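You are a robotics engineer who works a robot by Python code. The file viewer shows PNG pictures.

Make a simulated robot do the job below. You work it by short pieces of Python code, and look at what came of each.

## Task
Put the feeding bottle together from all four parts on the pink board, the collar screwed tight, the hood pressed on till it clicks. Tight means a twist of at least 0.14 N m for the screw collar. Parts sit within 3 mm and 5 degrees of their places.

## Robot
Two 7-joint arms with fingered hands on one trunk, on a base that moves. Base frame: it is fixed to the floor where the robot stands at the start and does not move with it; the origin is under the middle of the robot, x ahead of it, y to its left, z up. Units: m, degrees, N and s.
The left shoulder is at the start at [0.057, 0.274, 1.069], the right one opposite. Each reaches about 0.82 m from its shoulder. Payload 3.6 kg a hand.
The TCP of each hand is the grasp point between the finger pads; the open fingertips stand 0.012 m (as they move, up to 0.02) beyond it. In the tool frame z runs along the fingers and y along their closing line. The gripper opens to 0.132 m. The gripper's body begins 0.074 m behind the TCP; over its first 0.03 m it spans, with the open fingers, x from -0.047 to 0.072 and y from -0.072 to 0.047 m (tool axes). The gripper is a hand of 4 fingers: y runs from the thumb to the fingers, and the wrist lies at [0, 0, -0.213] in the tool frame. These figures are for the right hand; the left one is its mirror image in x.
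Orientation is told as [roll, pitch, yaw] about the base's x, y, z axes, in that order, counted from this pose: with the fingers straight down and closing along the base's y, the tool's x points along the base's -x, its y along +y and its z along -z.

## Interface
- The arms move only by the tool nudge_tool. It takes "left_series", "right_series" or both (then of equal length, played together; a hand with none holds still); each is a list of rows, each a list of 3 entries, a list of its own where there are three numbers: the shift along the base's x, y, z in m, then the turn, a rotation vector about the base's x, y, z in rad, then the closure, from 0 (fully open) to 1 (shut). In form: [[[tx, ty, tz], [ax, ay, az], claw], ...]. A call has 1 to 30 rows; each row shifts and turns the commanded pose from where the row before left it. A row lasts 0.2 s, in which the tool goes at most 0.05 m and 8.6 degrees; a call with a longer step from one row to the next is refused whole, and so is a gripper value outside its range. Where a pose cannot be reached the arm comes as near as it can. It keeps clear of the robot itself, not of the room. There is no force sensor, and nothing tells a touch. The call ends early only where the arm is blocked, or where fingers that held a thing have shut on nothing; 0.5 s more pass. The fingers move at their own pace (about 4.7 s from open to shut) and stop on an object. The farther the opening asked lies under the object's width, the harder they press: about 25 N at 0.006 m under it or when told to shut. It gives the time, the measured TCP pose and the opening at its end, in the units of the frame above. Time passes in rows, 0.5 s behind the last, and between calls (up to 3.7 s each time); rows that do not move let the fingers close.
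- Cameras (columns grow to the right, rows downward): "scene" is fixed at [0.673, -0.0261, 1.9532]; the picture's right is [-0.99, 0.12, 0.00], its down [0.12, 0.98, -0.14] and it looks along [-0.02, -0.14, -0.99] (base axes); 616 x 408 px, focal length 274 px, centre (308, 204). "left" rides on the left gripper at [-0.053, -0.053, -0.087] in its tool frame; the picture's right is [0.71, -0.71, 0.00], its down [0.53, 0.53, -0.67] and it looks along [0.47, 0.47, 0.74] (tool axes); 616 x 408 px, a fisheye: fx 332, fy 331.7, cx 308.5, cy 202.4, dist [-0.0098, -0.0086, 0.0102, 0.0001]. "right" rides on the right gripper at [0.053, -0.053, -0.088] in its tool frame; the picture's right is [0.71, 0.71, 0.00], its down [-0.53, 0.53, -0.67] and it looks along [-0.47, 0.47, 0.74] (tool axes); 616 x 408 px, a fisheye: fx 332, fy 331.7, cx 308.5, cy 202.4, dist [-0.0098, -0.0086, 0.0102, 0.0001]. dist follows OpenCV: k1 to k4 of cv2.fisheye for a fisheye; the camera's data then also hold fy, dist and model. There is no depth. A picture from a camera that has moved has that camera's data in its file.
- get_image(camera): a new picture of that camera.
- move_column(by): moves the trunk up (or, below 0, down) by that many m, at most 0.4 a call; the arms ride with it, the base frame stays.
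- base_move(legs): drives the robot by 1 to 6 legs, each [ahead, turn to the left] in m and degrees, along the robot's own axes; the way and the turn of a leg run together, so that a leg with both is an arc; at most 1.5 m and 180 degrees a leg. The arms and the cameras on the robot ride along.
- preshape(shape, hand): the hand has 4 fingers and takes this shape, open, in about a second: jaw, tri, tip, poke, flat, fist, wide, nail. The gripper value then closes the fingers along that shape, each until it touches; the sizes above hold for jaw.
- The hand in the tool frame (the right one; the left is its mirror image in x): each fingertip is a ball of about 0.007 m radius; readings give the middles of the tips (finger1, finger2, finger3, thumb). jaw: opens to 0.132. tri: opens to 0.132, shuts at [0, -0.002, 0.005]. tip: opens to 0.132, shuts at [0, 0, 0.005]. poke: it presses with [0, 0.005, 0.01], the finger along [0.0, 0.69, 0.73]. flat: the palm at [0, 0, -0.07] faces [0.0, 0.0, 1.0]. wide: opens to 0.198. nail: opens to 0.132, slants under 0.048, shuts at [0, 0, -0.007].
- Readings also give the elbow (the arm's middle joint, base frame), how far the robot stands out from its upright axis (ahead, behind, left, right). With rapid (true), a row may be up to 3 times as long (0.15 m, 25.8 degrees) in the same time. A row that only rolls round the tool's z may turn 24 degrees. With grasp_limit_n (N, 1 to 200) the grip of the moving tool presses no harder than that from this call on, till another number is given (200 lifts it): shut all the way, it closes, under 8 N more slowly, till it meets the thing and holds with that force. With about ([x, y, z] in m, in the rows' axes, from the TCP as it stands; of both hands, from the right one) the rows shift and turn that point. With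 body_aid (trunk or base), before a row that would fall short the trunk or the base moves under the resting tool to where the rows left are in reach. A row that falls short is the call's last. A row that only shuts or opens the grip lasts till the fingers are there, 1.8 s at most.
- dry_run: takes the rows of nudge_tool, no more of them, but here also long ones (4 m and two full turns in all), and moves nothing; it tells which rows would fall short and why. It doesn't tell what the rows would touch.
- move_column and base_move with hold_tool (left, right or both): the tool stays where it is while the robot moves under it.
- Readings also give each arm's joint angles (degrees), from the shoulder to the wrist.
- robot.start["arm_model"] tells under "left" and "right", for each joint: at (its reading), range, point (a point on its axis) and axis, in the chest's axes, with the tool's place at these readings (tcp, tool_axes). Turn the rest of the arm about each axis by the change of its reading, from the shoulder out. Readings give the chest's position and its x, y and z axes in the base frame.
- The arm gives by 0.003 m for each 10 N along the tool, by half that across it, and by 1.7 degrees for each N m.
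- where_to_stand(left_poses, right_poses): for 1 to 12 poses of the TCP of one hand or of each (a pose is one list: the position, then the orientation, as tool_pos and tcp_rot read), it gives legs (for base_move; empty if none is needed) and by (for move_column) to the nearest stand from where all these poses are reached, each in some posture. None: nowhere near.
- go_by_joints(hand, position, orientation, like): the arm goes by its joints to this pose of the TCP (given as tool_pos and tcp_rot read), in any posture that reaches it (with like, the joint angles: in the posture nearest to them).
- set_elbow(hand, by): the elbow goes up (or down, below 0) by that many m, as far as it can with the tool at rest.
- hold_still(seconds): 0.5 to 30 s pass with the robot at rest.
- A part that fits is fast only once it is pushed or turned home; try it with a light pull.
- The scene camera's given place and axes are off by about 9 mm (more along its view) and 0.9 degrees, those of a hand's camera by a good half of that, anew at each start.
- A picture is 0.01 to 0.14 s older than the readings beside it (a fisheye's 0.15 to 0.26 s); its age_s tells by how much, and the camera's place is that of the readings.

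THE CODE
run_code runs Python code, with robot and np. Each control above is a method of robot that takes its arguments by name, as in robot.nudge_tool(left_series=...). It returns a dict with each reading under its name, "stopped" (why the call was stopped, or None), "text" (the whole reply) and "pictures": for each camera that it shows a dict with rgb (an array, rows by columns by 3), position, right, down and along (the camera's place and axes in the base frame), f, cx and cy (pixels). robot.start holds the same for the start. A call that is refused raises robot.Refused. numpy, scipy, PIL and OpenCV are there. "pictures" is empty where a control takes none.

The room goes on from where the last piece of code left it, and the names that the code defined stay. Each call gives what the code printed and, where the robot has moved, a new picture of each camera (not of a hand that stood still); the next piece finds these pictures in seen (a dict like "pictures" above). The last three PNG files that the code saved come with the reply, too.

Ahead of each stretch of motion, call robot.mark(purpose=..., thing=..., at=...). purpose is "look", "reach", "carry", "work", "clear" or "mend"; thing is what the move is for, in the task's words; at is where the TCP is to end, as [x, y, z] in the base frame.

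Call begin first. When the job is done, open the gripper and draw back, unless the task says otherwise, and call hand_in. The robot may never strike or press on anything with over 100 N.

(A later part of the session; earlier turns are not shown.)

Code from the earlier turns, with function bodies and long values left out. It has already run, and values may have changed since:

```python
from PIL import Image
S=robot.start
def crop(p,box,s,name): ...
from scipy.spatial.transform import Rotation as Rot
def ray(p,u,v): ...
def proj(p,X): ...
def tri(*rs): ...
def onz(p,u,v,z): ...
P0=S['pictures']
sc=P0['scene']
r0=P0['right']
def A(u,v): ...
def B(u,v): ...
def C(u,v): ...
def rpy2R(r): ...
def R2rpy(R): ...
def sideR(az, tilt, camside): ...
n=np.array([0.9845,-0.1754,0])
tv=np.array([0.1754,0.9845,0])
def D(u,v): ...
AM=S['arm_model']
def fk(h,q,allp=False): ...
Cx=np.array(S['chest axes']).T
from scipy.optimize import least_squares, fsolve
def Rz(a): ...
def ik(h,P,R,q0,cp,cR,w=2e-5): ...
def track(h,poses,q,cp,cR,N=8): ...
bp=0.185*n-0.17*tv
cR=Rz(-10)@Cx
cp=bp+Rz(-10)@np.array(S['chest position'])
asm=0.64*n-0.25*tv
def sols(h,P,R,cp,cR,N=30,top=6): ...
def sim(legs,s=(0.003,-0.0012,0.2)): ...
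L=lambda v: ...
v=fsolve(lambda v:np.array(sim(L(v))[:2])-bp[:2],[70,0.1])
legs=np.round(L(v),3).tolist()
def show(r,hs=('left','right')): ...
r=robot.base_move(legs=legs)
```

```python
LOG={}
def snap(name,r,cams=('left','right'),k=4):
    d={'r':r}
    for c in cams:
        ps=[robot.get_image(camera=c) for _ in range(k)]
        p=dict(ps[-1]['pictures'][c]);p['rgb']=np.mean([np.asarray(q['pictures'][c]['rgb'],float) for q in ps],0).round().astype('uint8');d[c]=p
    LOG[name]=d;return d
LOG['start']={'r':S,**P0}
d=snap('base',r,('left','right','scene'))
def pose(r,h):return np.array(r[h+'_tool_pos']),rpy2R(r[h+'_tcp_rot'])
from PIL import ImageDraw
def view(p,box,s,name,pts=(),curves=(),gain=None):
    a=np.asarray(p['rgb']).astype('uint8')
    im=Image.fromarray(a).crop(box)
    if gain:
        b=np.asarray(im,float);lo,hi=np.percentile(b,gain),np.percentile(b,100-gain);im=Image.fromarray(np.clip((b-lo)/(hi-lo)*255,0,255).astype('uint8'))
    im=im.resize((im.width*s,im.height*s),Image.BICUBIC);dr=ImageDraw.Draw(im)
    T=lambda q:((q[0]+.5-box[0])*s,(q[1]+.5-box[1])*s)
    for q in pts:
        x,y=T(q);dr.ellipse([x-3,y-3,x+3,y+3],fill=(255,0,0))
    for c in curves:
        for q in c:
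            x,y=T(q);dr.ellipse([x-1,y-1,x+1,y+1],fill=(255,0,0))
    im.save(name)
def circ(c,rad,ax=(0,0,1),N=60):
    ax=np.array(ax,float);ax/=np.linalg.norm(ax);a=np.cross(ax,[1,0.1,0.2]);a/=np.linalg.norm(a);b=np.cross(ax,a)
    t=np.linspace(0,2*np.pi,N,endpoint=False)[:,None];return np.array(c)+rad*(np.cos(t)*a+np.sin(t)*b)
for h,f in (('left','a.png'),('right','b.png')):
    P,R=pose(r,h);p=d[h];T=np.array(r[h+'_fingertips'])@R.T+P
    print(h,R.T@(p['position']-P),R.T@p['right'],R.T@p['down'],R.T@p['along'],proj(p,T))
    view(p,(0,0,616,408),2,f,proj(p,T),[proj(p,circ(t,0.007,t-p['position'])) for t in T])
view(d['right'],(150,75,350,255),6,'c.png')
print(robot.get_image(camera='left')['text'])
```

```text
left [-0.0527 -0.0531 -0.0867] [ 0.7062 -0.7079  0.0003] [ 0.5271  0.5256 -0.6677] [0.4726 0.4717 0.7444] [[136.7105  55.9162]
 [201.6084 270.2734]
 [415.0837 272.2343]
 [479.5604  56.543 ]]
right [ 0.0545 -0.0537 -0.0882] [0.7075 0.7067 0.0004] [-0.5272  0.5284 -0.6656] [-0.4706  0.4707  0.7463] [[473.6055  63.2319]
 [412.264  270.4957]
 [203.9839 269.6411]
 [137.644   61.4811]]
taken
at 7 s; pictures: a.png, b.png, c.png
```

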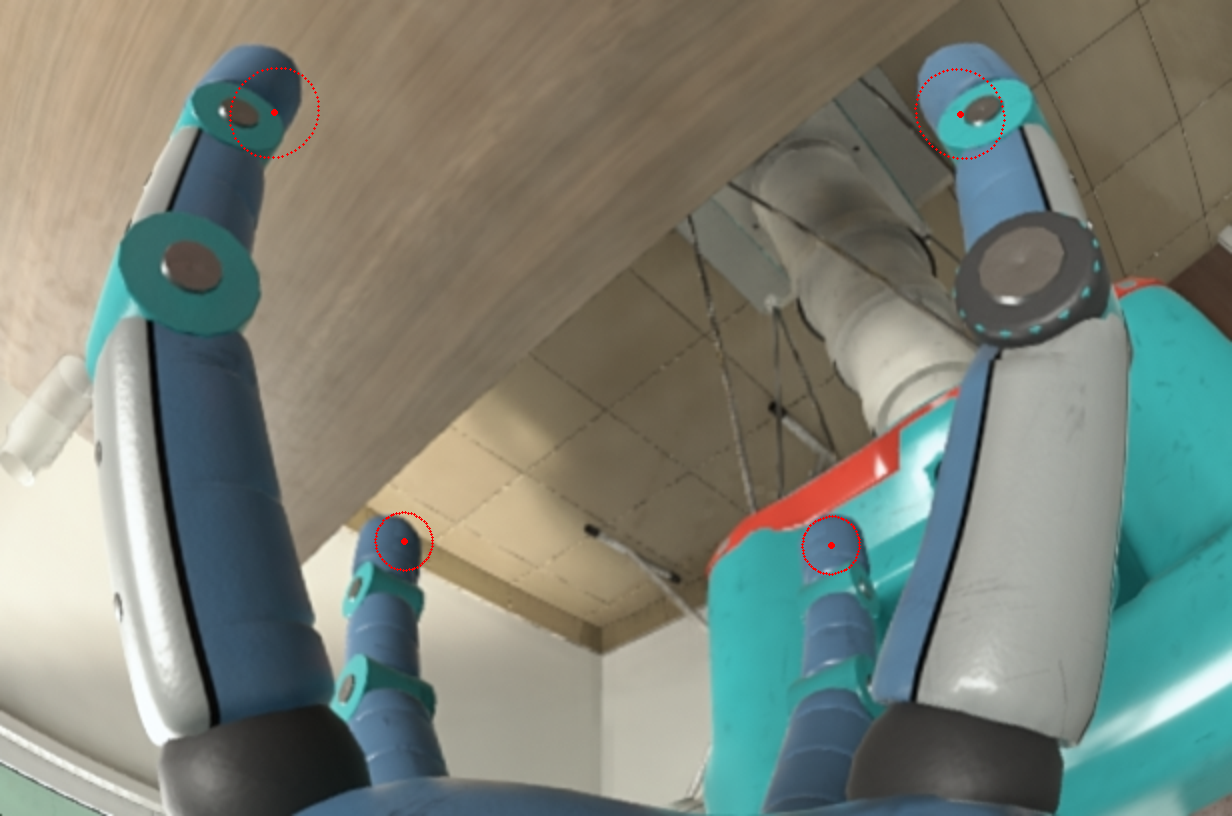

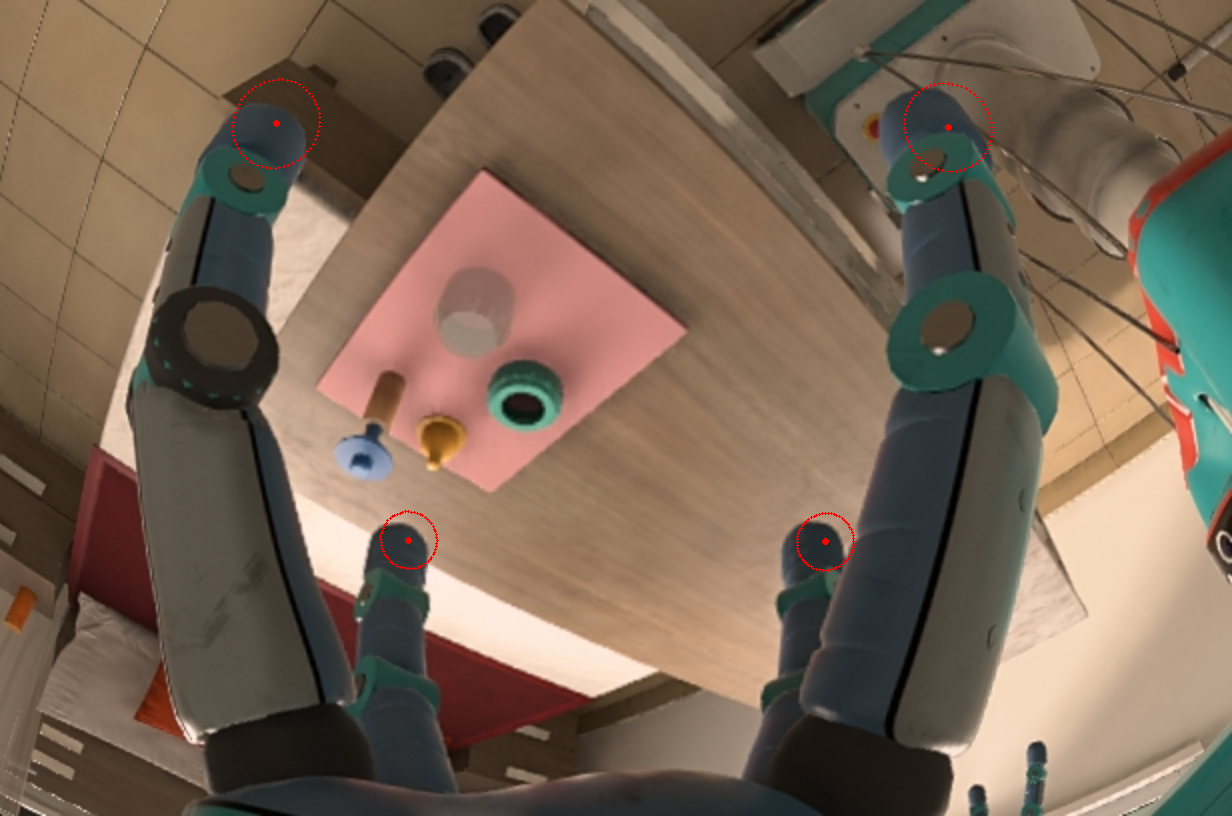

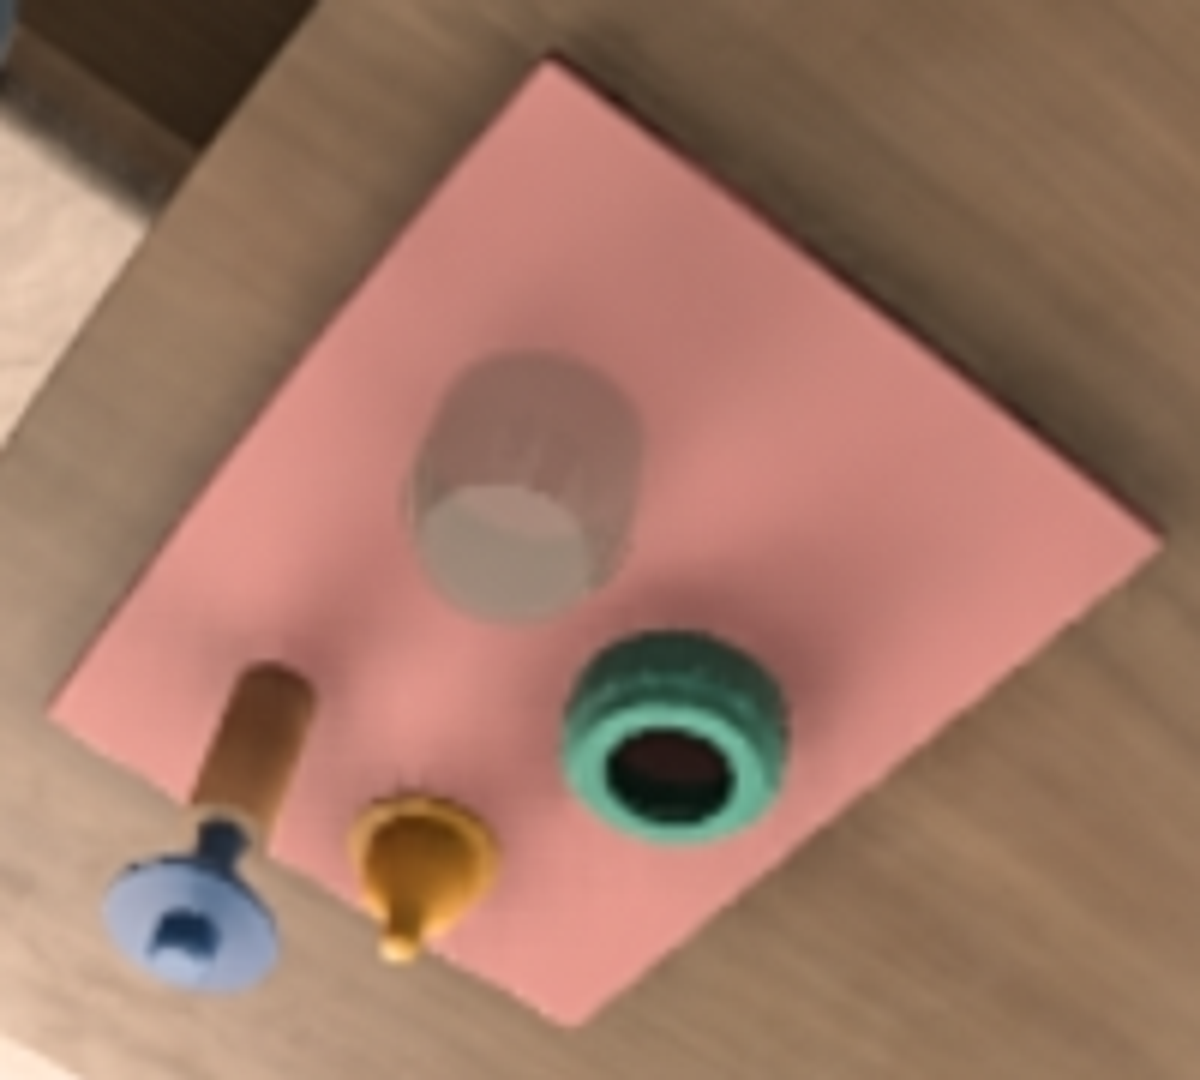

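```python
def chest(r):return np.array(r['chest position']),np.array(r['chest axes']).T
cp,cR=chest(r)
bot=np.array([0.8425,0.194,0])
Rg=sideR(-10,12,1);hz=np.array([np.cos(np.radians(-10)),np.sin(np.radians(-10)),0])
pre=bot-0.13*hz+[0,0,0.88]
o=sols('left',pre,Rg,cp,cR,N=40,top=0)
for m,q,el in sorted(o,key=lambda a:a[2][2]):print(round(m),q.round(0),el.round(2))
def jpath(h,q0,q1):
    for s in np.linspace(0,1,9):
        P,R,pts,_=fk(h,np.array(q0)*(1-s)+np.array(q1)*s,1);print((cR@P+cp).round(3),(cR@R[:,2]).round(2),(cR@pts[3]+cp).round(2))
q,e,el=ik('left',pre,Rg,np.array([45,75,-60,115,-10,-55,-30]),cp,cR);print(q,e,el);jpath('left',r['left_joint angles'],q)
qpre=q
track('left',[(bot+[0,0,.807],Rg),(asm+[0,0,.807],sideR(-75,12,1))],q,cp,cR)
```

```text
2 [  16.    8.   50.  120.   47.  -70. -170.] [0.33 0.11 0.75]
25 [   1.   25.   34.  119. -130.   52.   29.] [0.27 0.21 0.77]
2 [ 37.  -4.  73. 121.  38. -89. 170.] [0.41 0.02 0.78]
25 [  -9.   44.   23.  119.   45.  -35. -130.] [0.24 0.29 0.83]
25 [ -11.   48.   21.  119.   42.  -32. -123.] [0.24 0.31 0.85]
25 [ -11.   49.   20.  119. -139.   31.   58.] [0.24 0.31 0.85]
25 [ -13.   53.   18.  119.   37.  -28. -114.] [0.24 0.33 0.87]
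26 [ -14.   57.   16.  118.   32.  -25. -106.] [0.24 0.34 0.89]
9 [  70.   -3.  108.  121.   18. -106.  139.] [ 0.51 -0.04  0.9 ]
2 [  71.   -3.  109.  121. -162.  106.  -42.] [ 0.51 -0.04  0.91]
2 [  71.   -3.  109.  121. -162.  106.  -42.] [ 0.51 -0.04  0.91]
26 [-17.  67.  12. 118.  15. -21. -81.] [0.24 0.36 0.93]
26 [-18.  70.  10. 118.   7. -20. -71.] [0.24 0.37 0.95]
26 [-19.  73.   9. 118.   2. -20. -64.] [0.25 0.37 0.96]
26 [-19.  75.   8. 118.  -4. -20. -56.] [0.25 0.37 0.97]
2 [-21.  81.   5. 118. 162.  22. 143.] [0.26 0.38 1.  ]
2 [-21.  81.   5. 118. 162.  22. 143.] [0.26 0.38 1.  ]
2 [-21.  81.   5. 118. 162.  22. 143.] [0.26 0.38 1.  ]
26 [-21.  83.   4. 118. -21. -22. -33.] [0.26 0.38 1.01]
5 [  90.    8.  129.  120.   -1. -110.  114.] [ 0.55 -0.02  1.01]
2 [-21.  93.  -3. 118. 144.  27. 170.] [0.28 0.38 1.06]
2 [-21.  93.  -3. 118. 144.  27. 170.] [0.28 0.38 1.06]
5 [ 101.   20.  142.  120.  -16. -107.   94.] [0.56 0.02 1.09]
2 [103.  22. 143. 120. 162. 106. -89.] [0.56 0.03 1.1 ]
2 [103.  22. 143. 120. 162. 106. -89.] [0.56 0.03 1.1 ]
2 [105.  25. 145. 119. 160. 105. -92.] [0.56 0.04 1.11]
2 [105.  25. 145. 119. 160. 105. -92.] [0.56 0.04 1.11]
24 [ 21. 108. -56. 120. -48. -39.  12.] [0.32 0.36 1.12]
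23 [ 26. 108. -61. 121. -48. -39.  13.] [0.33 0.36 1.12]
5 [  32.  108.  -67.  121.  131.   39. -167.] [0.33 0.36 1.12]
23 [ 32. 108. -67. 121. -49. -39.  13.] [0.33 0.36 1.12]
23 [ 43. 108. -79. 121. -50. -40.  13.] [0.33 0.36 1.13]
23 [ 43. 108. -80. 121. -50. -40.  13.] [0.33 0.36 1.13]
6 [  49.  108.  -86.  121.  130.   40. -166.] [0.33 0.35 1.13]
6 [  52.  108.  -89.  121.  130.   40. -166.] [0.33 0.35 1.13]
23 [  68.  108. -106.  121.  -51.  -41.   15.] [0.33 0.35 1.13]
3 [-63. 117.  24. 115. -49. -44.  21.] [0.34 0.34 1.15]
[ 31.8065 107.8136 -67.4704 120.7258 -48.7086 -39.2439  12.9196] 2.7135176866214674e-05 [0.3265 0.3564 1.1232]
[ 0.555 -0.284  1.058] [-0. -0. -1.] [ 0.54 -0.01  1.18]
[ 0.596 -0.278  1.02 ] [-0.12 -0.3  -0.95] [0.56 0.06 1.14]
[ 0.638 -0.259  0.988] [-0.12 -0.56 -0.82] [0.56 0.12 1.1 ]
[ 0.681 -0.221  0.959] [-0.01 -0.75 -0.66] [0.54 0.19 1.07]
[ 0.72  -0.162  0.931] [ 0.19 -0.84 -0.51] [0.5  0.25 1.05]
[ 0.748 -0.083  0.905] [ 0.43 -0.81 -0.4 ] [0.46 0.29 1.05]
[0.758 0.013 0.884] [ 0.67 -0.67 -0.32] [0.41 0.33 1.06]
[0.747 0.116 0.873] [ 0.86 -0.44 -0.27] [0.36 0.35 1.09]
[0.715 0.217 0.88 ] [ 0.96 -0.17 -0.21] [0.33 0.36 1.12]
[0.842 0.194 0.807] [ 42.  80. -67.  89. -49. -27.   6.] err 0.0 0.0 elbow [0.41 0.33 1.01]
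[ 0.586 -0.358  0.807] [ 68.  37. -88. 106. -36. -22. -28.] err 0.0 0.0 elbow [0.54 0.11 0.95]
at 7 s; pictures: none, as the robot has not moved
```

```python
AZ=8
Rg=sideR(AZ,12,1);hz=Rz(AZ)[:,0]
pre=bot-0.12*hz+[0,0,0.875]
q,e,el=ik('left',pre,Rg,np.array([25,85,-45,118,-20,-45,-20]),cp,cR);print(q,e,el);jpath('left',r['left_joint angles'],q)
qpre=q
track('left',[(bot+[0,0,.807],Rg),(asm+[0,0,.807],sideR(-75,12,1))],q,cp,cR)
```

```text
[ 22.6351  90.8089 -45.474  128.2283 -14.8539 -63.659  -25.147 ] 4.659949534935278e-06 [0.3562 0.3564 1.0395]
[ 0.555 -0.284  1.058] [-0. -0. -1.] [ 0.54 -0.01  1.18]
[ 0.563 -0.304  1.03 ] [-0.22 -0.38 -0.9 ] [0.56 0.05 1.13]
[ 0.583 -0.31   1.026] [-0.29 -0.7  -0.65] [0.56 0.11 1.09]
[ 0.623 -0.292  1.031] [-0.17 -0.92 -0.35] [0.55 0.16 1.05]
[ 0.679 -0.244  1.028] [ 0.1  -0.99 -0.1 ] [0.52 0.22 1.02]
[ 0.734 -0.165  1.006] [ 0.45 -0.89  0.02] [0.48 0.27 1.  ]
[ 0.768 -0.061  0.965] [ 0.77 -0.64  0.01] [0.44 0.31 1.  ]
[0.767 0.058 0.916] [ 0.96 -0.28 -0.09] [0.39 0.34 1.01]
[0.724 0.177 0.875] [ 0.97  0.14 -0.21] [0.36 0.36 1.04]
[0.842 0.194 0.807] [ 33.  71. -50.  95. -20. -46. -29.] err 0.0 0.0 elbow [0.41 0.31 0.96]
[ 0.586 -0.358  0.807] [ 60.  36. -79. 106. -20. -18. -51.] err 0.0 0.0 elbow [0.52 0.13 0.91]
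at 7 s; pictures: none, as the robot has not moved
```

```python
robot.mark(purpose='reach',thing='feeding bottle',at=[0.8425,0.194,0.807])
r=robot.go_by_joints(hand='left',position=pre.tolist(),orientation=R2rpy(Rg).tolist(),like=qpre.tolist());print(r['text'])
d=snap('Lpre',r,('left',))
view(d['left'],(0,0,616,408),2,'a.png')
```

```text
clock: 12.1
left_tool_pos: [0.7248, 0.1773, 0.8749]
left_tcp_rot: [-73.5, 44.0, 109.4]
left_width: 0.1317
left_shape: jaw
left_fingertips: [[-0.073, -0.0005, 0.0046], [0.0001, 0.0725, 0.0047], [0.0735, 0.0, 0.0041], [0.0001, -0.0733, 0.005]]
left_joint angles: [21.5, 90.9, -43.6, 128.5, -14.6, -63.4, -25.6]
left_elbow: [0.3565, 0.3556, 1.0359]
right_tool_pos: [0.3666, -0.7163, 1.0658]
right_tcp_rot: [0.1, 0.1, -10.5]
right_width: 0.1319
right_shape: jaw
right_fingertips: [[0.0721, 0.0, 0.0044], [0.0004, 0.0719, 0.0045], [-0.0715, 0.0002, 0.005], [0.0001, -0.0732, 0.0042]]
right_joint angles: [25.9, 137.6, -12.6, 108.3, -42.9, 88.3, 100.9]
right_elbow: [0.0765, -0.6979, 1.2691]
trunk travel left (down, up): [-0.321, 0.354]
robot x, y, heading: [0.1437, -0.2029, -10.5]
stands out: [0.539, 0.254, 0.659, 0.569]
chest position: [0.1636, -0.2071, 1.0429]
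chest axes: [[0.98, -0.1817, -0.0817], [0.1823, 0.9832, 0.0], [0.0803, -0.0149, 0.9967]]
at 12 s; pictures: scene, left, a.png
```

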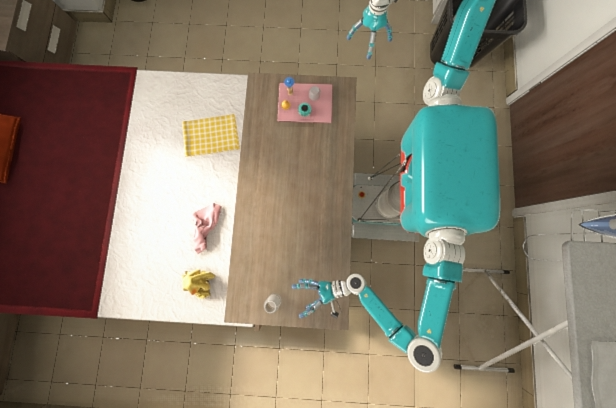

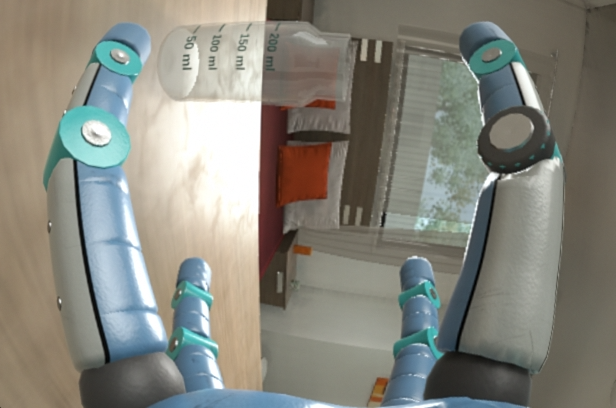

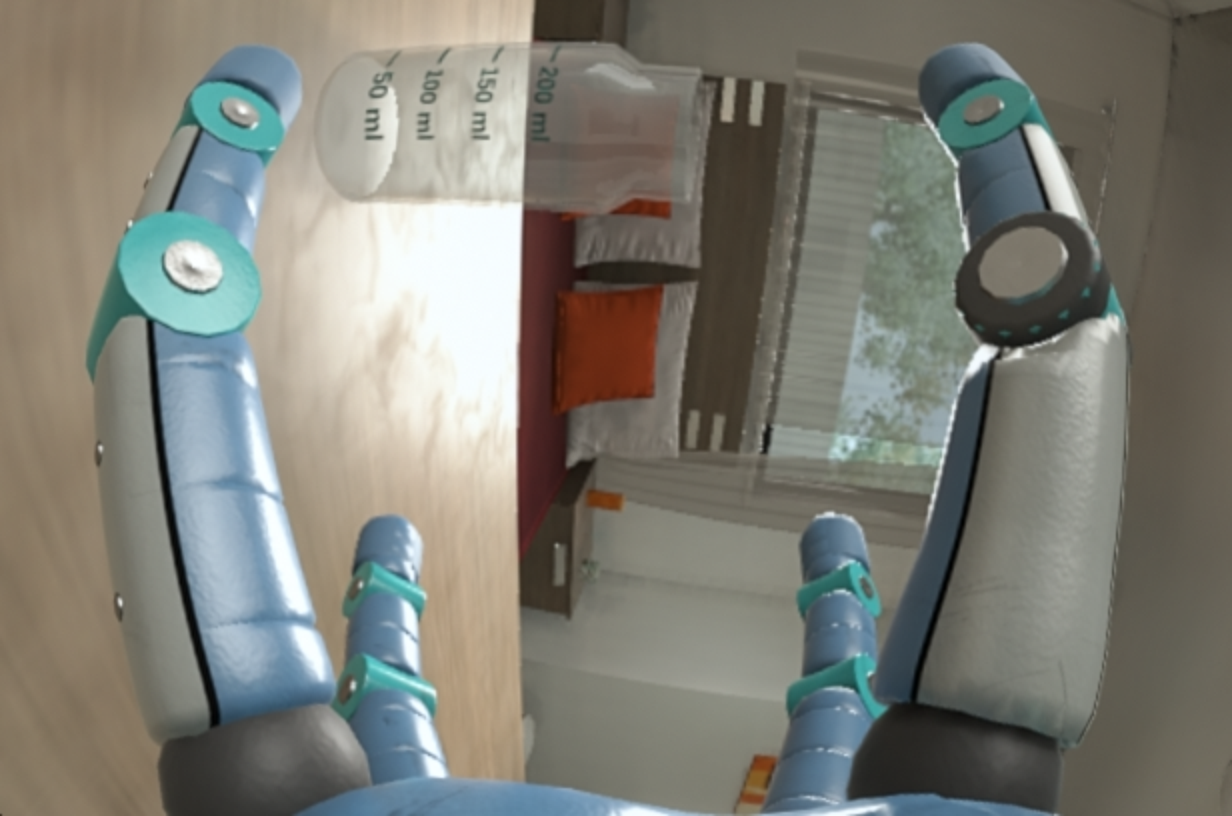

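```python
s2=np.sqrt(.5);ca,sa=0.7454,0.6666
NOM={'left':(np.array([-.0532,-.0532,-.0873]),np.c_[[s2,-s2,0],[ca*s2,ca*s2,-sa],[sa*s2,sa*s2,ca]]),
     'right':(np.array([.0532,-.0532,-.0877]),np.c_[[s2,s2,0],[-ca*s2,ca*s2,-sa],[-sa*s2,sa*s2,ca]])}
CAL={'left':np.zeros(6),'right':np.zeros(6),'scene':np.zeros(6)}
def toolpose(d,h):
    # mean of the TCP reading and the pose implied by the picture's camera data
    P,R=pose(d['r'],h)
    if h not in d: return P,R
    p=d[h];Rc=np.c_[p['right'],p['down'],p['along']];R2=Rc@NOM[h][1].T
    Rm=Rot.from_matrix([R,R2]).mean().as_matrix()
    return (P+p['position']-Rm@NOM[h][0])/2,Rm
def mkcam(h,P,R,cal=None,rgb=None):
    cal=CAL[h] if cal is None else cal
    Rc=R@Rot.from_rotvec(cal[3:]).as_matrix()@NOM[h][1]
    return dict(position=P+R@(NOM[h][0]+cal[:3]),right=Rc[:,0],down=Rc[:,1],along=Rc[:,2],f=332.,fy=331.7,cx=308.5+PP[0],cy=202.4+PP[1],dist=r0['dist'],model='fisheye',rgb=rgb)
PP=[-.5,-.5]
def cam(name,h):
    d=LOG[name];return mkcam(h,*toolpose(d,h),rgb=d[h]['rgb'])
TIP={'left':np.array([[-.073,0,.0046],[0,.073,.0046],[.073,0,.0046],[0,-.073,.0046]]),'right':np.array([[.073,0,.0046],[0,.073,.0046],[-.073,0,.0046],[0,-.073,.0046]])}
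TPX={'left':np.array([[257,88],[392,544],[830,544],[962,87]])/2-.5,'right':np.array([[923,131],[811,549],[398,551],[262,146]])/2-.5}
for h in TIP:
    f=lambda c:np.r_[(proj(mkcam(h,np.zeros(3),np.eye(3),c),TIP[h])-TPX[h]).ravel()/1.0,c[:3]/0.004,c[3:]/0.007]
    s=least_squares(f,np.zeros(6));CAL[h]=s.x;print(h,s.x,s.fun[:8])
def lathe(p,c,prof,ax=(0,0,1),N=50):return [proj(p,circ(np.array(c)+z*np.array(ax),rad,ax,N)) for rad,z in prof]
p=cam('Lpre','left')
print(tri(ray(p,178,63),ray(sc,252+452/20-.5,283+355/20-.5),ray(cam('start','right'),310+360/12-.5,325+235/12-.5),ray(cam('base','left'),37,186)))
view(p,(145,5,375,120),6,'a.png',curves=lathe(p,[0.8425,0.194,0.757],[(.028,0),(.028,.09),(.023,.12)]))
view(cam('base','left'),(0,165,70,255),10,'b.png',curves=lathe(cam('base','left'),[0.8425,0.194,0.757],[(.028,0),(.028,.09),(.023,.12)]))
```

```text
left [ 0.0055  0.0039  0.0019  0.0119 -0.0102 -0.002 ] [-0.5392  1.0614 -1.0099 -1.4706  1.0423 -1.123   0.6046  0.7109]
right [ 0.0058  0.0005 -0.0013  0.0018  0.0065  0.0093] [ 0.3617  0.5951  0.2891 -0.4518 -0.7852 -0.413  -0.0406 -0.0791]
(array([0.8474, 0.1965, 0.7524]), [np.float64(0.0015138932655371206), np.float64(0.004075971063779956), np.float64(0.0058073890236058105), np.float64(0.00933477360455081)])
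at 12 s; pictures: a.png, b.png
```

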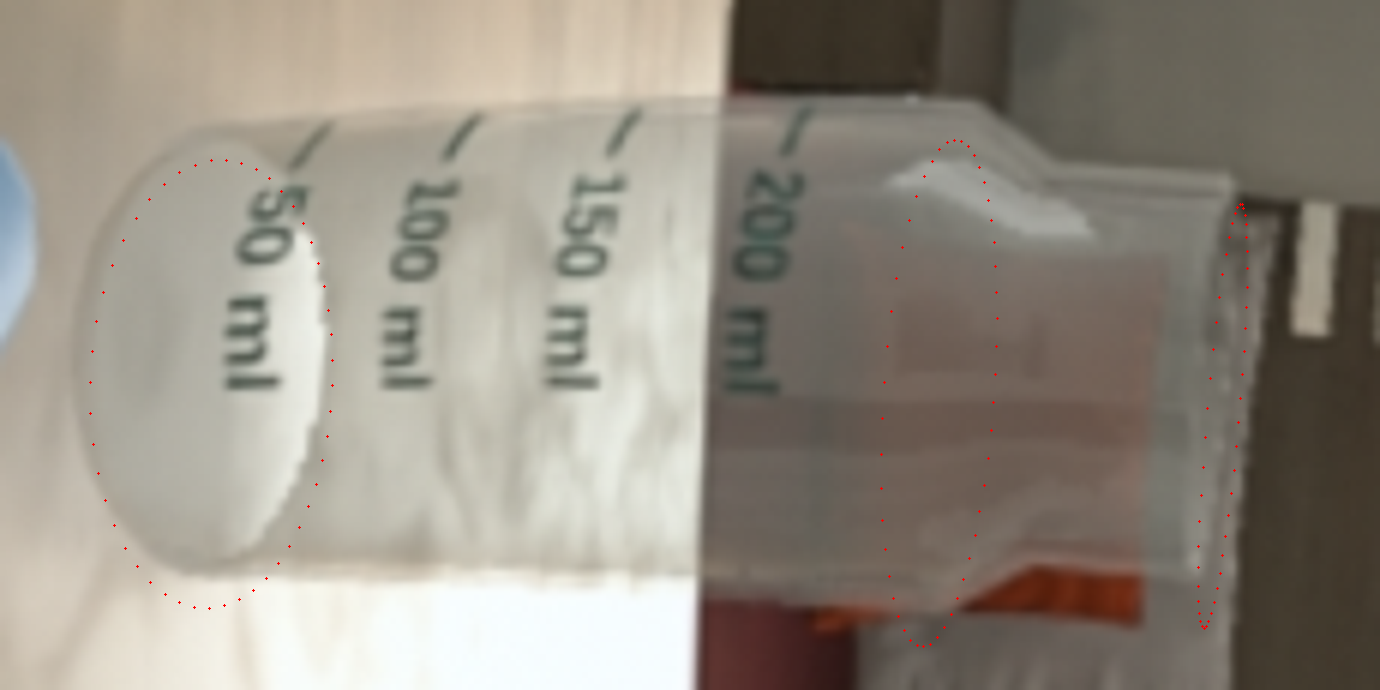

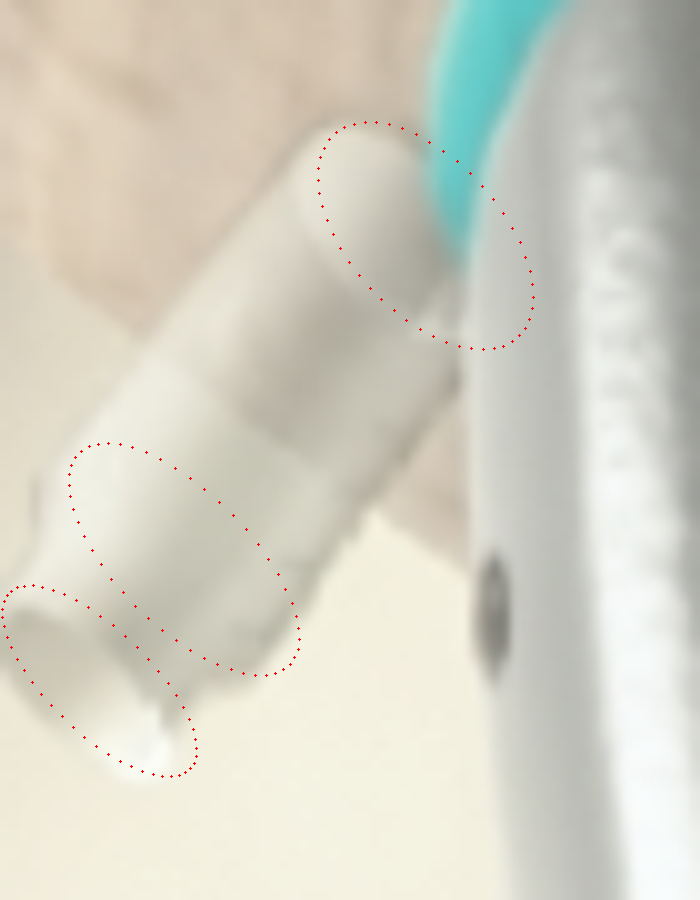

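```python
from scipy.interpolate import PchipInterpolator
from scipy.spatial.transform import Slerp
CMD={'left':[pre.copy(),Rg.copy(),0.0],'right':[*pose(r,'right'),0.0]}
def plan(h,wps,v=0.035,w=7.0,N=None,ease=True):
    # wps: (P,R,claw) with None = unchanged; smooth path through them
    Ps=[CMD[h][0]];Rs=[CMD[h][1]];cs=[CMD[h][2]];T=[0]
    for wp in wps:
        P,R,c=wp[:3];vv=wp[3] if len(wp)>3 else v
        P=Ps[-1] if P is None else np.array(P,float);R=Rs[-1] if R is None else R;c=cs[-1] if c is None else c
        T.append(T[-1]+max(np.linalg.norm(P-Ps[-1])/vv,np.degrees(Rot.from_matrix(R@Rs[-1].T).magnitude())/w,0.5));Ps.append(P);Rs.append(R);cs.append(c)
    fp=PchipInterpolator(T,np.array(Ps));fr=Slerp(T,Rot.from_matrix(np.array(Rs)))
    n_=N or max(1,int(np.ceil(T[-1])))
    while True:
        s=np.linspace(0,1,n_+1)
        if ease and n_>3:
            wt=np.ones(n_);wt[0]=wt[-1]=.4;wt[1]=wt[-2]=.8;s=np.r_[0,np.cumsum(wt)]/wt.sum()
        t=np.clip(s*T[-1],0,T[-1]);P=fp(t);R=fr(t);c=np.interp(t,T,cs)
        dP=np.diff(P,axis=0);dR=(R[1:]*R[:-1].inv()).as_rotvec()
        if np.linalg.norm(dP,axis=1).max()<0.0495 and np.degrees(np.linalg.norm(dR,axis=1).max())<8.5:break
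        n_+=1
    return [[dP[i].tolist(),dR[i].tolist(),float(c[i+1])] for i in range(n_)]
def run(left=None,right=None,dry=False,**kw):
    global r
    se={h:list(x) for h,x in (('left',left),('right',right)) if x}
    n_=max(len(x) for x in se.values())
    for h in se: se[h]+=[[[0,0,0],[0,0,0],se[h][-1][2]]]*(n_-len(se[h]))
    if dry: print(n_,robot.dry_run(**{h+'_series':x[:30] for h,x in se.items()})['text']);return
    for i in range(0,n_,30):
        r=robot.nudge_tool(**{h+'_series':x[i:i+30] for h,x in se.items()},**kw)
        for h,x in se.items():
            for a,b,c in x[i:i+30]: CMD[h]=[CMD[h][0]+a,Rot.from_rotvec(b).as_matrix()@CMD[h][1],c]
        if r['stopped']: print(r['text']);break
    show(r,list(se))
    for h in se:
        P,R=pose(r,h);print('   off cmd',P-CMD[h][0],np.degrees(Rot.from_matrix(R@CMD[h][1].T).as_rotvec()).round(2))
    return r
def cl(wd):return float(np.clip(1-wd/0.132,0,1))
bot=np.array([0.8455,0.198,0])
rows=plan('left',[(bot-0.035*hz+[0,0,0.820],None,cl(0.110))],v=0.02)
run(left=rows)
d=snap('Lpre2',r,('left',));p=cam('Lpre2','left')
BP=[(.028,0),(.028,.091),(.022,.099),(.022,.119)]
view(p,(100,0,520,280),3,'a.png',curves=lathe(p,bot+[0,0,0.755],BP))
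```

```text
stopped: None t 13.7
left [0.8111, 0.1918, 0.8207] [-73.5, 44.0, 109.4] w 0.1048 q [28.4, 76.1, -46.6, 104.3, -18.7, -50.2, -29.3] el [0.3933, 0.3297, 0.9691] 
   tips [[-0.0604, 0.0011, 0.0065], [-0.0006, 0.0598, 0.0062], [0.0602, 0.0001, 0.0059], [-0.0001, -0.0614, 0.0057]]
   off cmd [ 0.0003 -0.0013  0.0007] [-0.17 -0.24 -0.19]
at 14 s; pictures: scene, left, a.png
```

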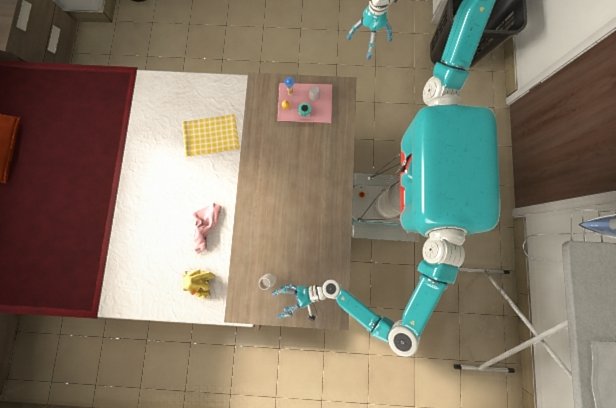

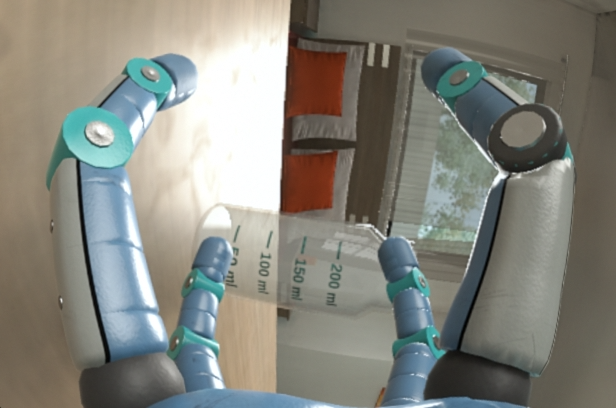

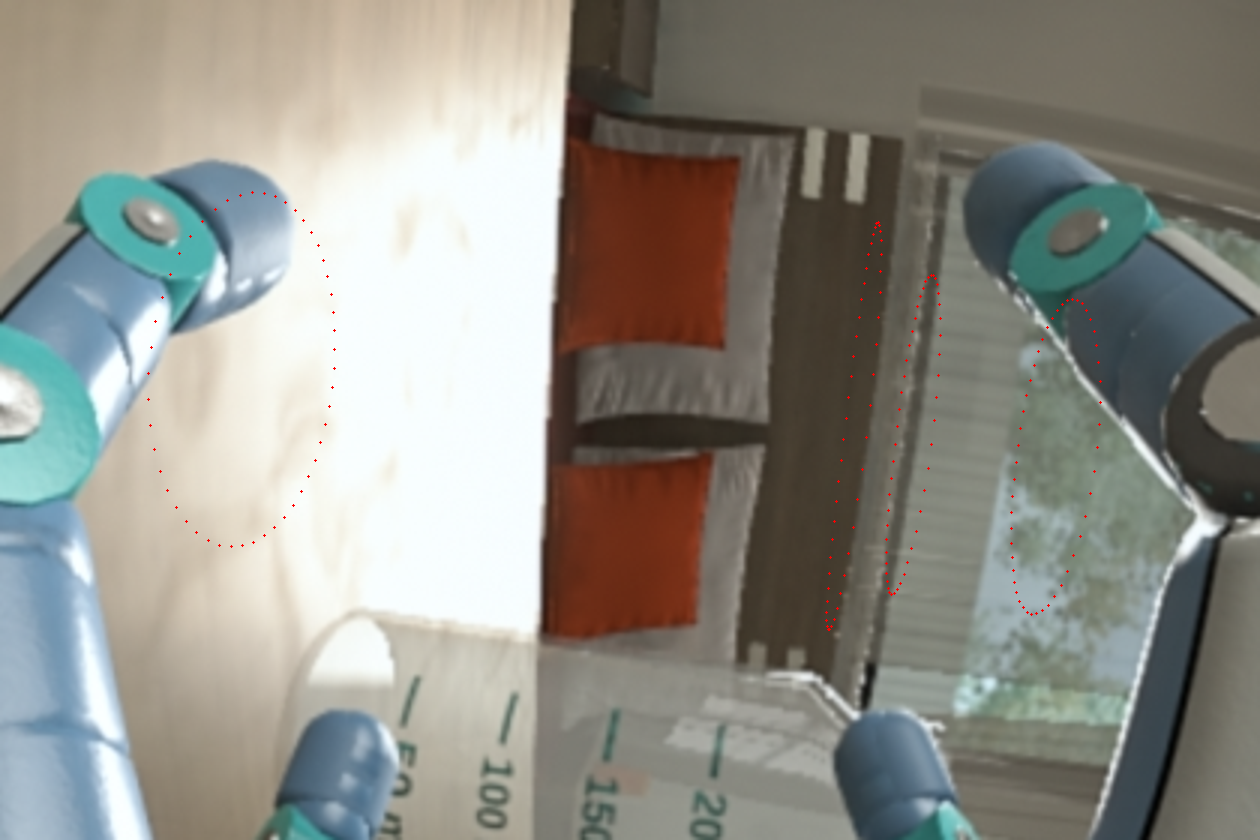

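```python
d=snap('Lpre2',r,('left','scene'));p=cam('Lpre2','left')
crop(d['scene'],(247,262,287,302),20,'b.png')
# knuckle caps: intersect the rays with the fingers' side planes
pc=mkcam('left',np.zeros(3),np.eye(3))
def capfit(pxs,h='left'):
    pc=mkcam(h,np.zeros(3),np.eye(3))
    def f(x):
        rho,w,z=x;X=np.array([[-rho,-w,z],[-w,rho,z],[rho,-w,z],[-w,-rho,z]])
        if h=='right':X[:,0]*=-1
        return np.concatenate([a-np.array(b) for a,b in zip(proj(pc,X),pxs) if b is not None])
    s=least_squares(f,[.06,.008,-.02]);return s.x,s.fun.round(1)
print('open distal',capfit([(118.5,55.5),(177,293.5),(432,291),(491,54)]))
print('open mid',capfit([(95.5,132),(173,343),None,(511,131)]))
print('now distal',capfit([(150,73),(187,283),(425,283),(458.5,77)]))
print('now mid',capfit([(99.5,133),(174,344),None,(522,129)]))
dl=onz(sc,267,282,0.82)-onz(sc,272,303,0.82);print(dl)
bot2=bot+dl
view(p,(170,170,450,340),5,'a.png',curves=lathe(p,bot2+[0,0,0.755],BP))
```

```text
open distal (array([ 0.0687,  0.0062, -0.0136]), array([-0.7, -0.8,  1.2, -0.5, -0.5,  2.5, -1.6, -0.4]))
open mid (array([ 0.0581,  0.007 , -0.0406]), array([-0.7, -0.2,  0.2,  0.3, -0.8,  0.1]))
now distal (array([ 0.0587,  0.0073, -0.014 ]), array([-0.4,  1.7, -0.4,  0.9, -2.3,  1.4, -1.5, -3.1]))
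now mid (array([ 0.0588,  0.0062, -0.0402]), array([-8.3, -1.7,  0.5, -0.3, -8. ,  1.6]))
[ 0.0116 -0.0831  0.    ]
at 14 s; pictures: b.png, a.png
```

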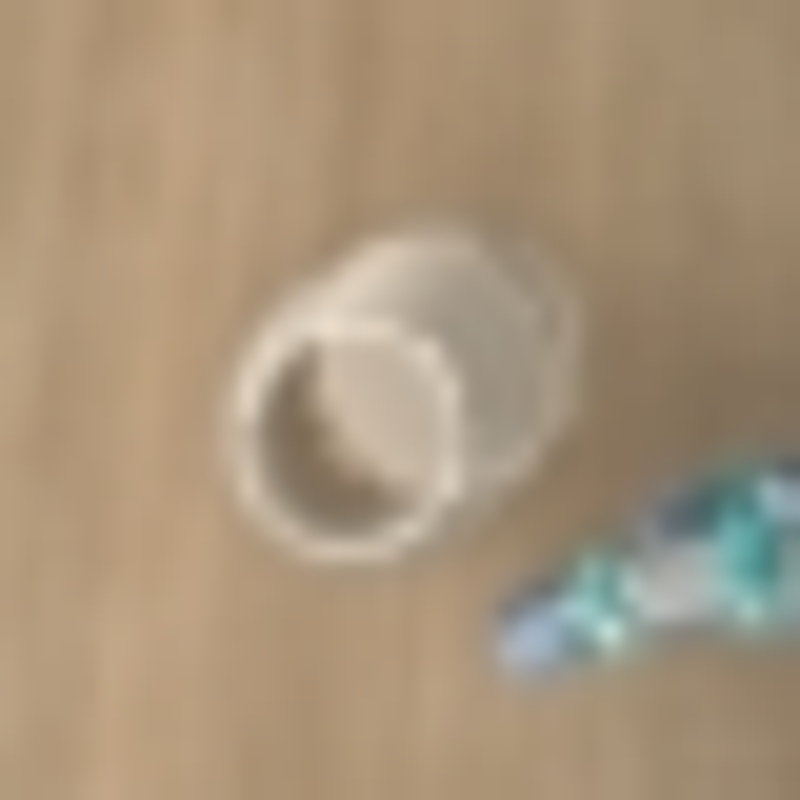

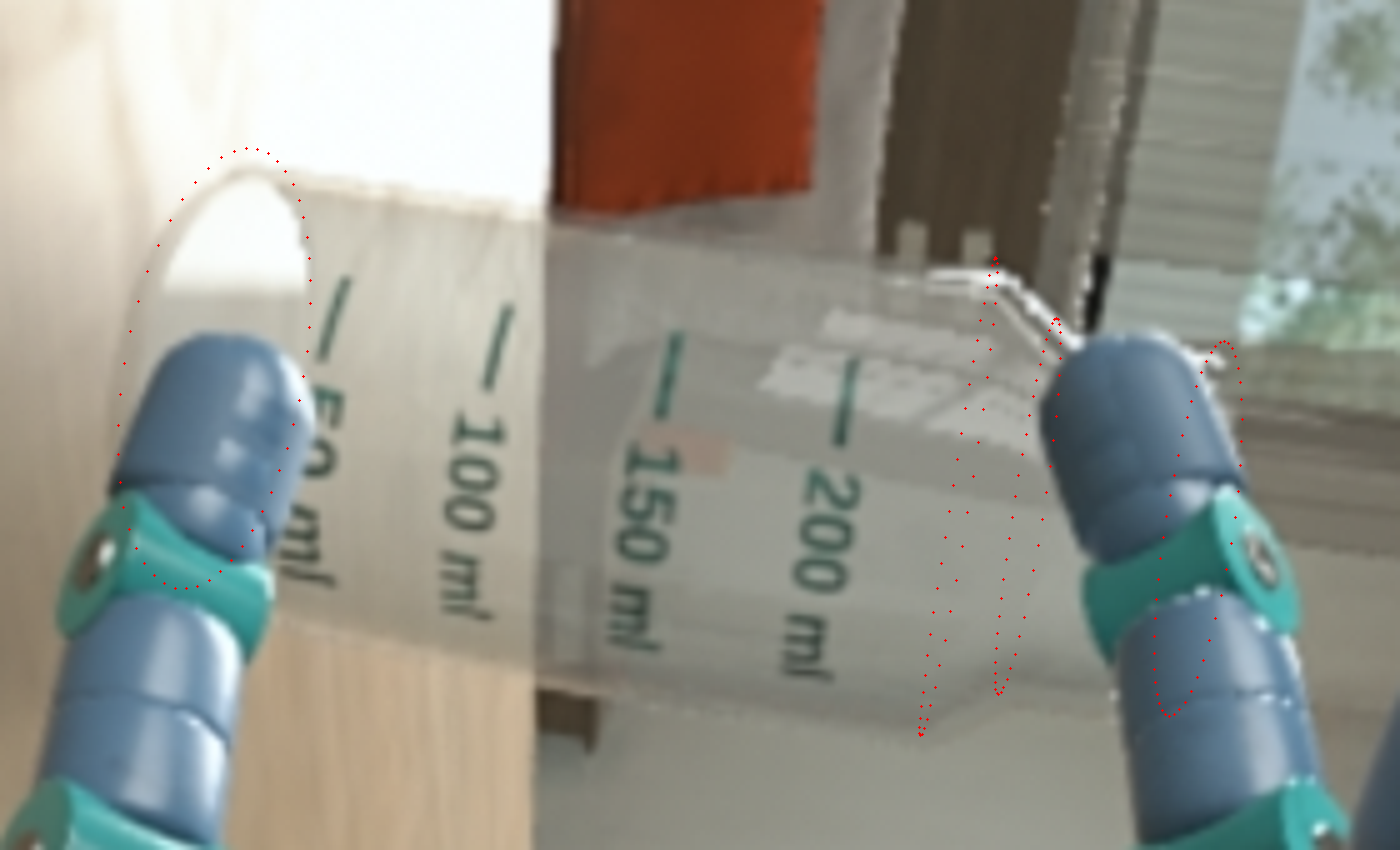

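```python
print(bot+onz(sc,264.25,283.5,0.875)-onz(sc,269.75,306.65,0.875))
bot0=bot.copy();bot=np.array([0.8557,0.1135,0]);lat=Rz(AZ)[:,1]
robot.mark(purpose='reach',thing='feeding bottle',at=[0.852,0.113,0.803])
P=CMD['left'][0]
rows=plan('left',[(P-0.024*hz-0.012*lat,None,None),(P-0.028*hz-0.045*lat,None,None),(bot-0.052*hz+0.003*lat+[0,0,.82],None,None),(bot-0.03*hz+[0,0,0.817],None,None)],v=0.017)
run(left=rows)
d=snap('Lpre3',r,('left',));p=cam('Lpre3','left')
view(p,(100,0,520,280),3,'a.png',curves=lathe(p,bot+[0,0,0.755],BP))
```

```text
[0.8577 0.111  0.    ]
stopped: None t 15.8
left [0.8257, 0.1087, 0.8173] [-73.4, 44.0, 109.5] w 0.1085 q [36.5, 64.3, -50.5, 103.4, -17.2, -59.7, -37.7] el [0.4309, 0.2875, 0.9333] 
   tips [[-0.0612, 0.0, 0.0047], [-0.0003, 0.061, 0.0048], [0.0615, -0.0004, 0.0045], [-0.0006, -0.0622, 0.0052]]
   off cmd [-0.0003 -0.0006  0.0003] [-0.19 -0.17 -0.15]
at 16 s; pictures: scene, left, a.png
```

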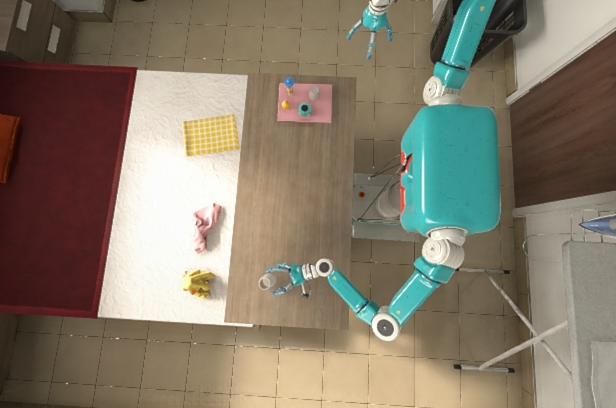

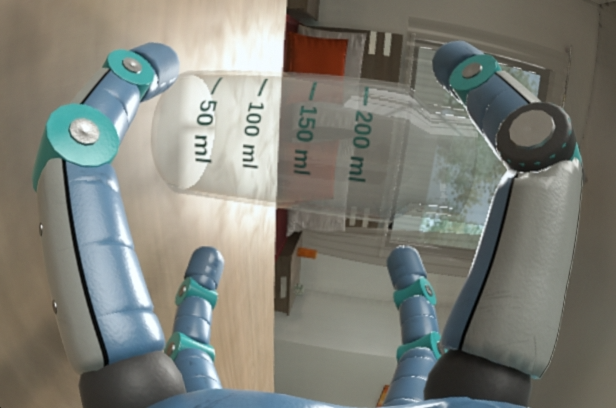

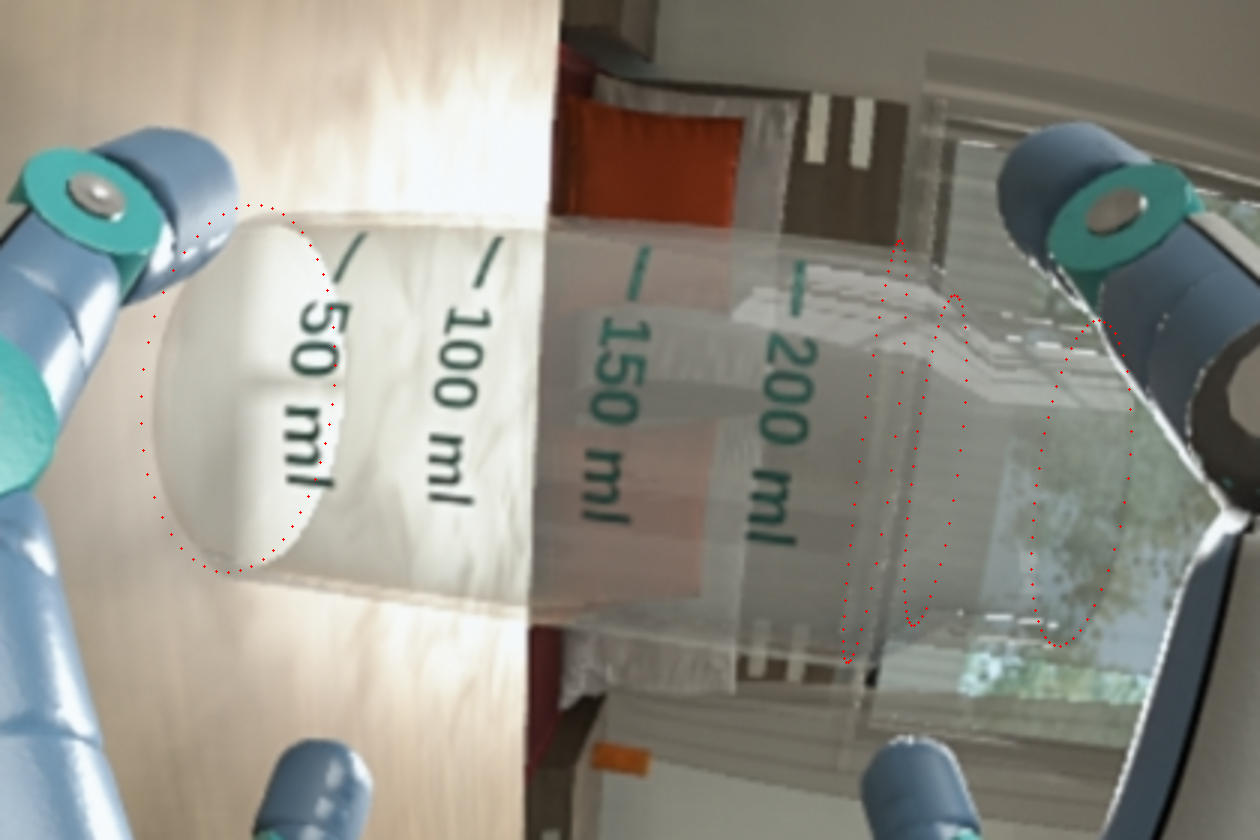

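```python
bot=np.array([0.856,0.113,0])
def hold(c,n_=1):return [[[0,0,0],[0,0,0],float(c)]]*n_
rows=plan('left',[(bot-0.012*hz+[0,0,0.812],None,cl(0.100)),(bot-0.003*hz+[0,0,0.8065],None,cl(0.096))],v=0.007)+hold(cl(0.096))+hold(1.0)
run(left=rows)
d=snap('Lgrip',r,('left',));p=cam('Lgrip','left')
view(p,(60,30,560,360),3,'a.png',curves=lathe(p,bot+[0,0,0.756],BP))
```

```text
stopped: None t 18.5
left [0.8534, 0.1129, 0.8069] [-73.4, 44.0, 109.5] w 0.0742 q [38.6, 61.3, -50.9, 95.7, -17.8, -55.1, -37.5] el [0.4412, 0.2759, 0.9295] 
   tips [[-0.0429, 0.0002, 0.0052], [-0.0004, 0.0419, 0.0047], [0.0429, 0.0002, 0.0049], [-0.0004, -0.0466, 0.0051]]
   off cmd [0.0004 0.0003 0.0004] [-0.19 -0.17 -0.15]
at 19 s; pictures: scene, left, a.png
```

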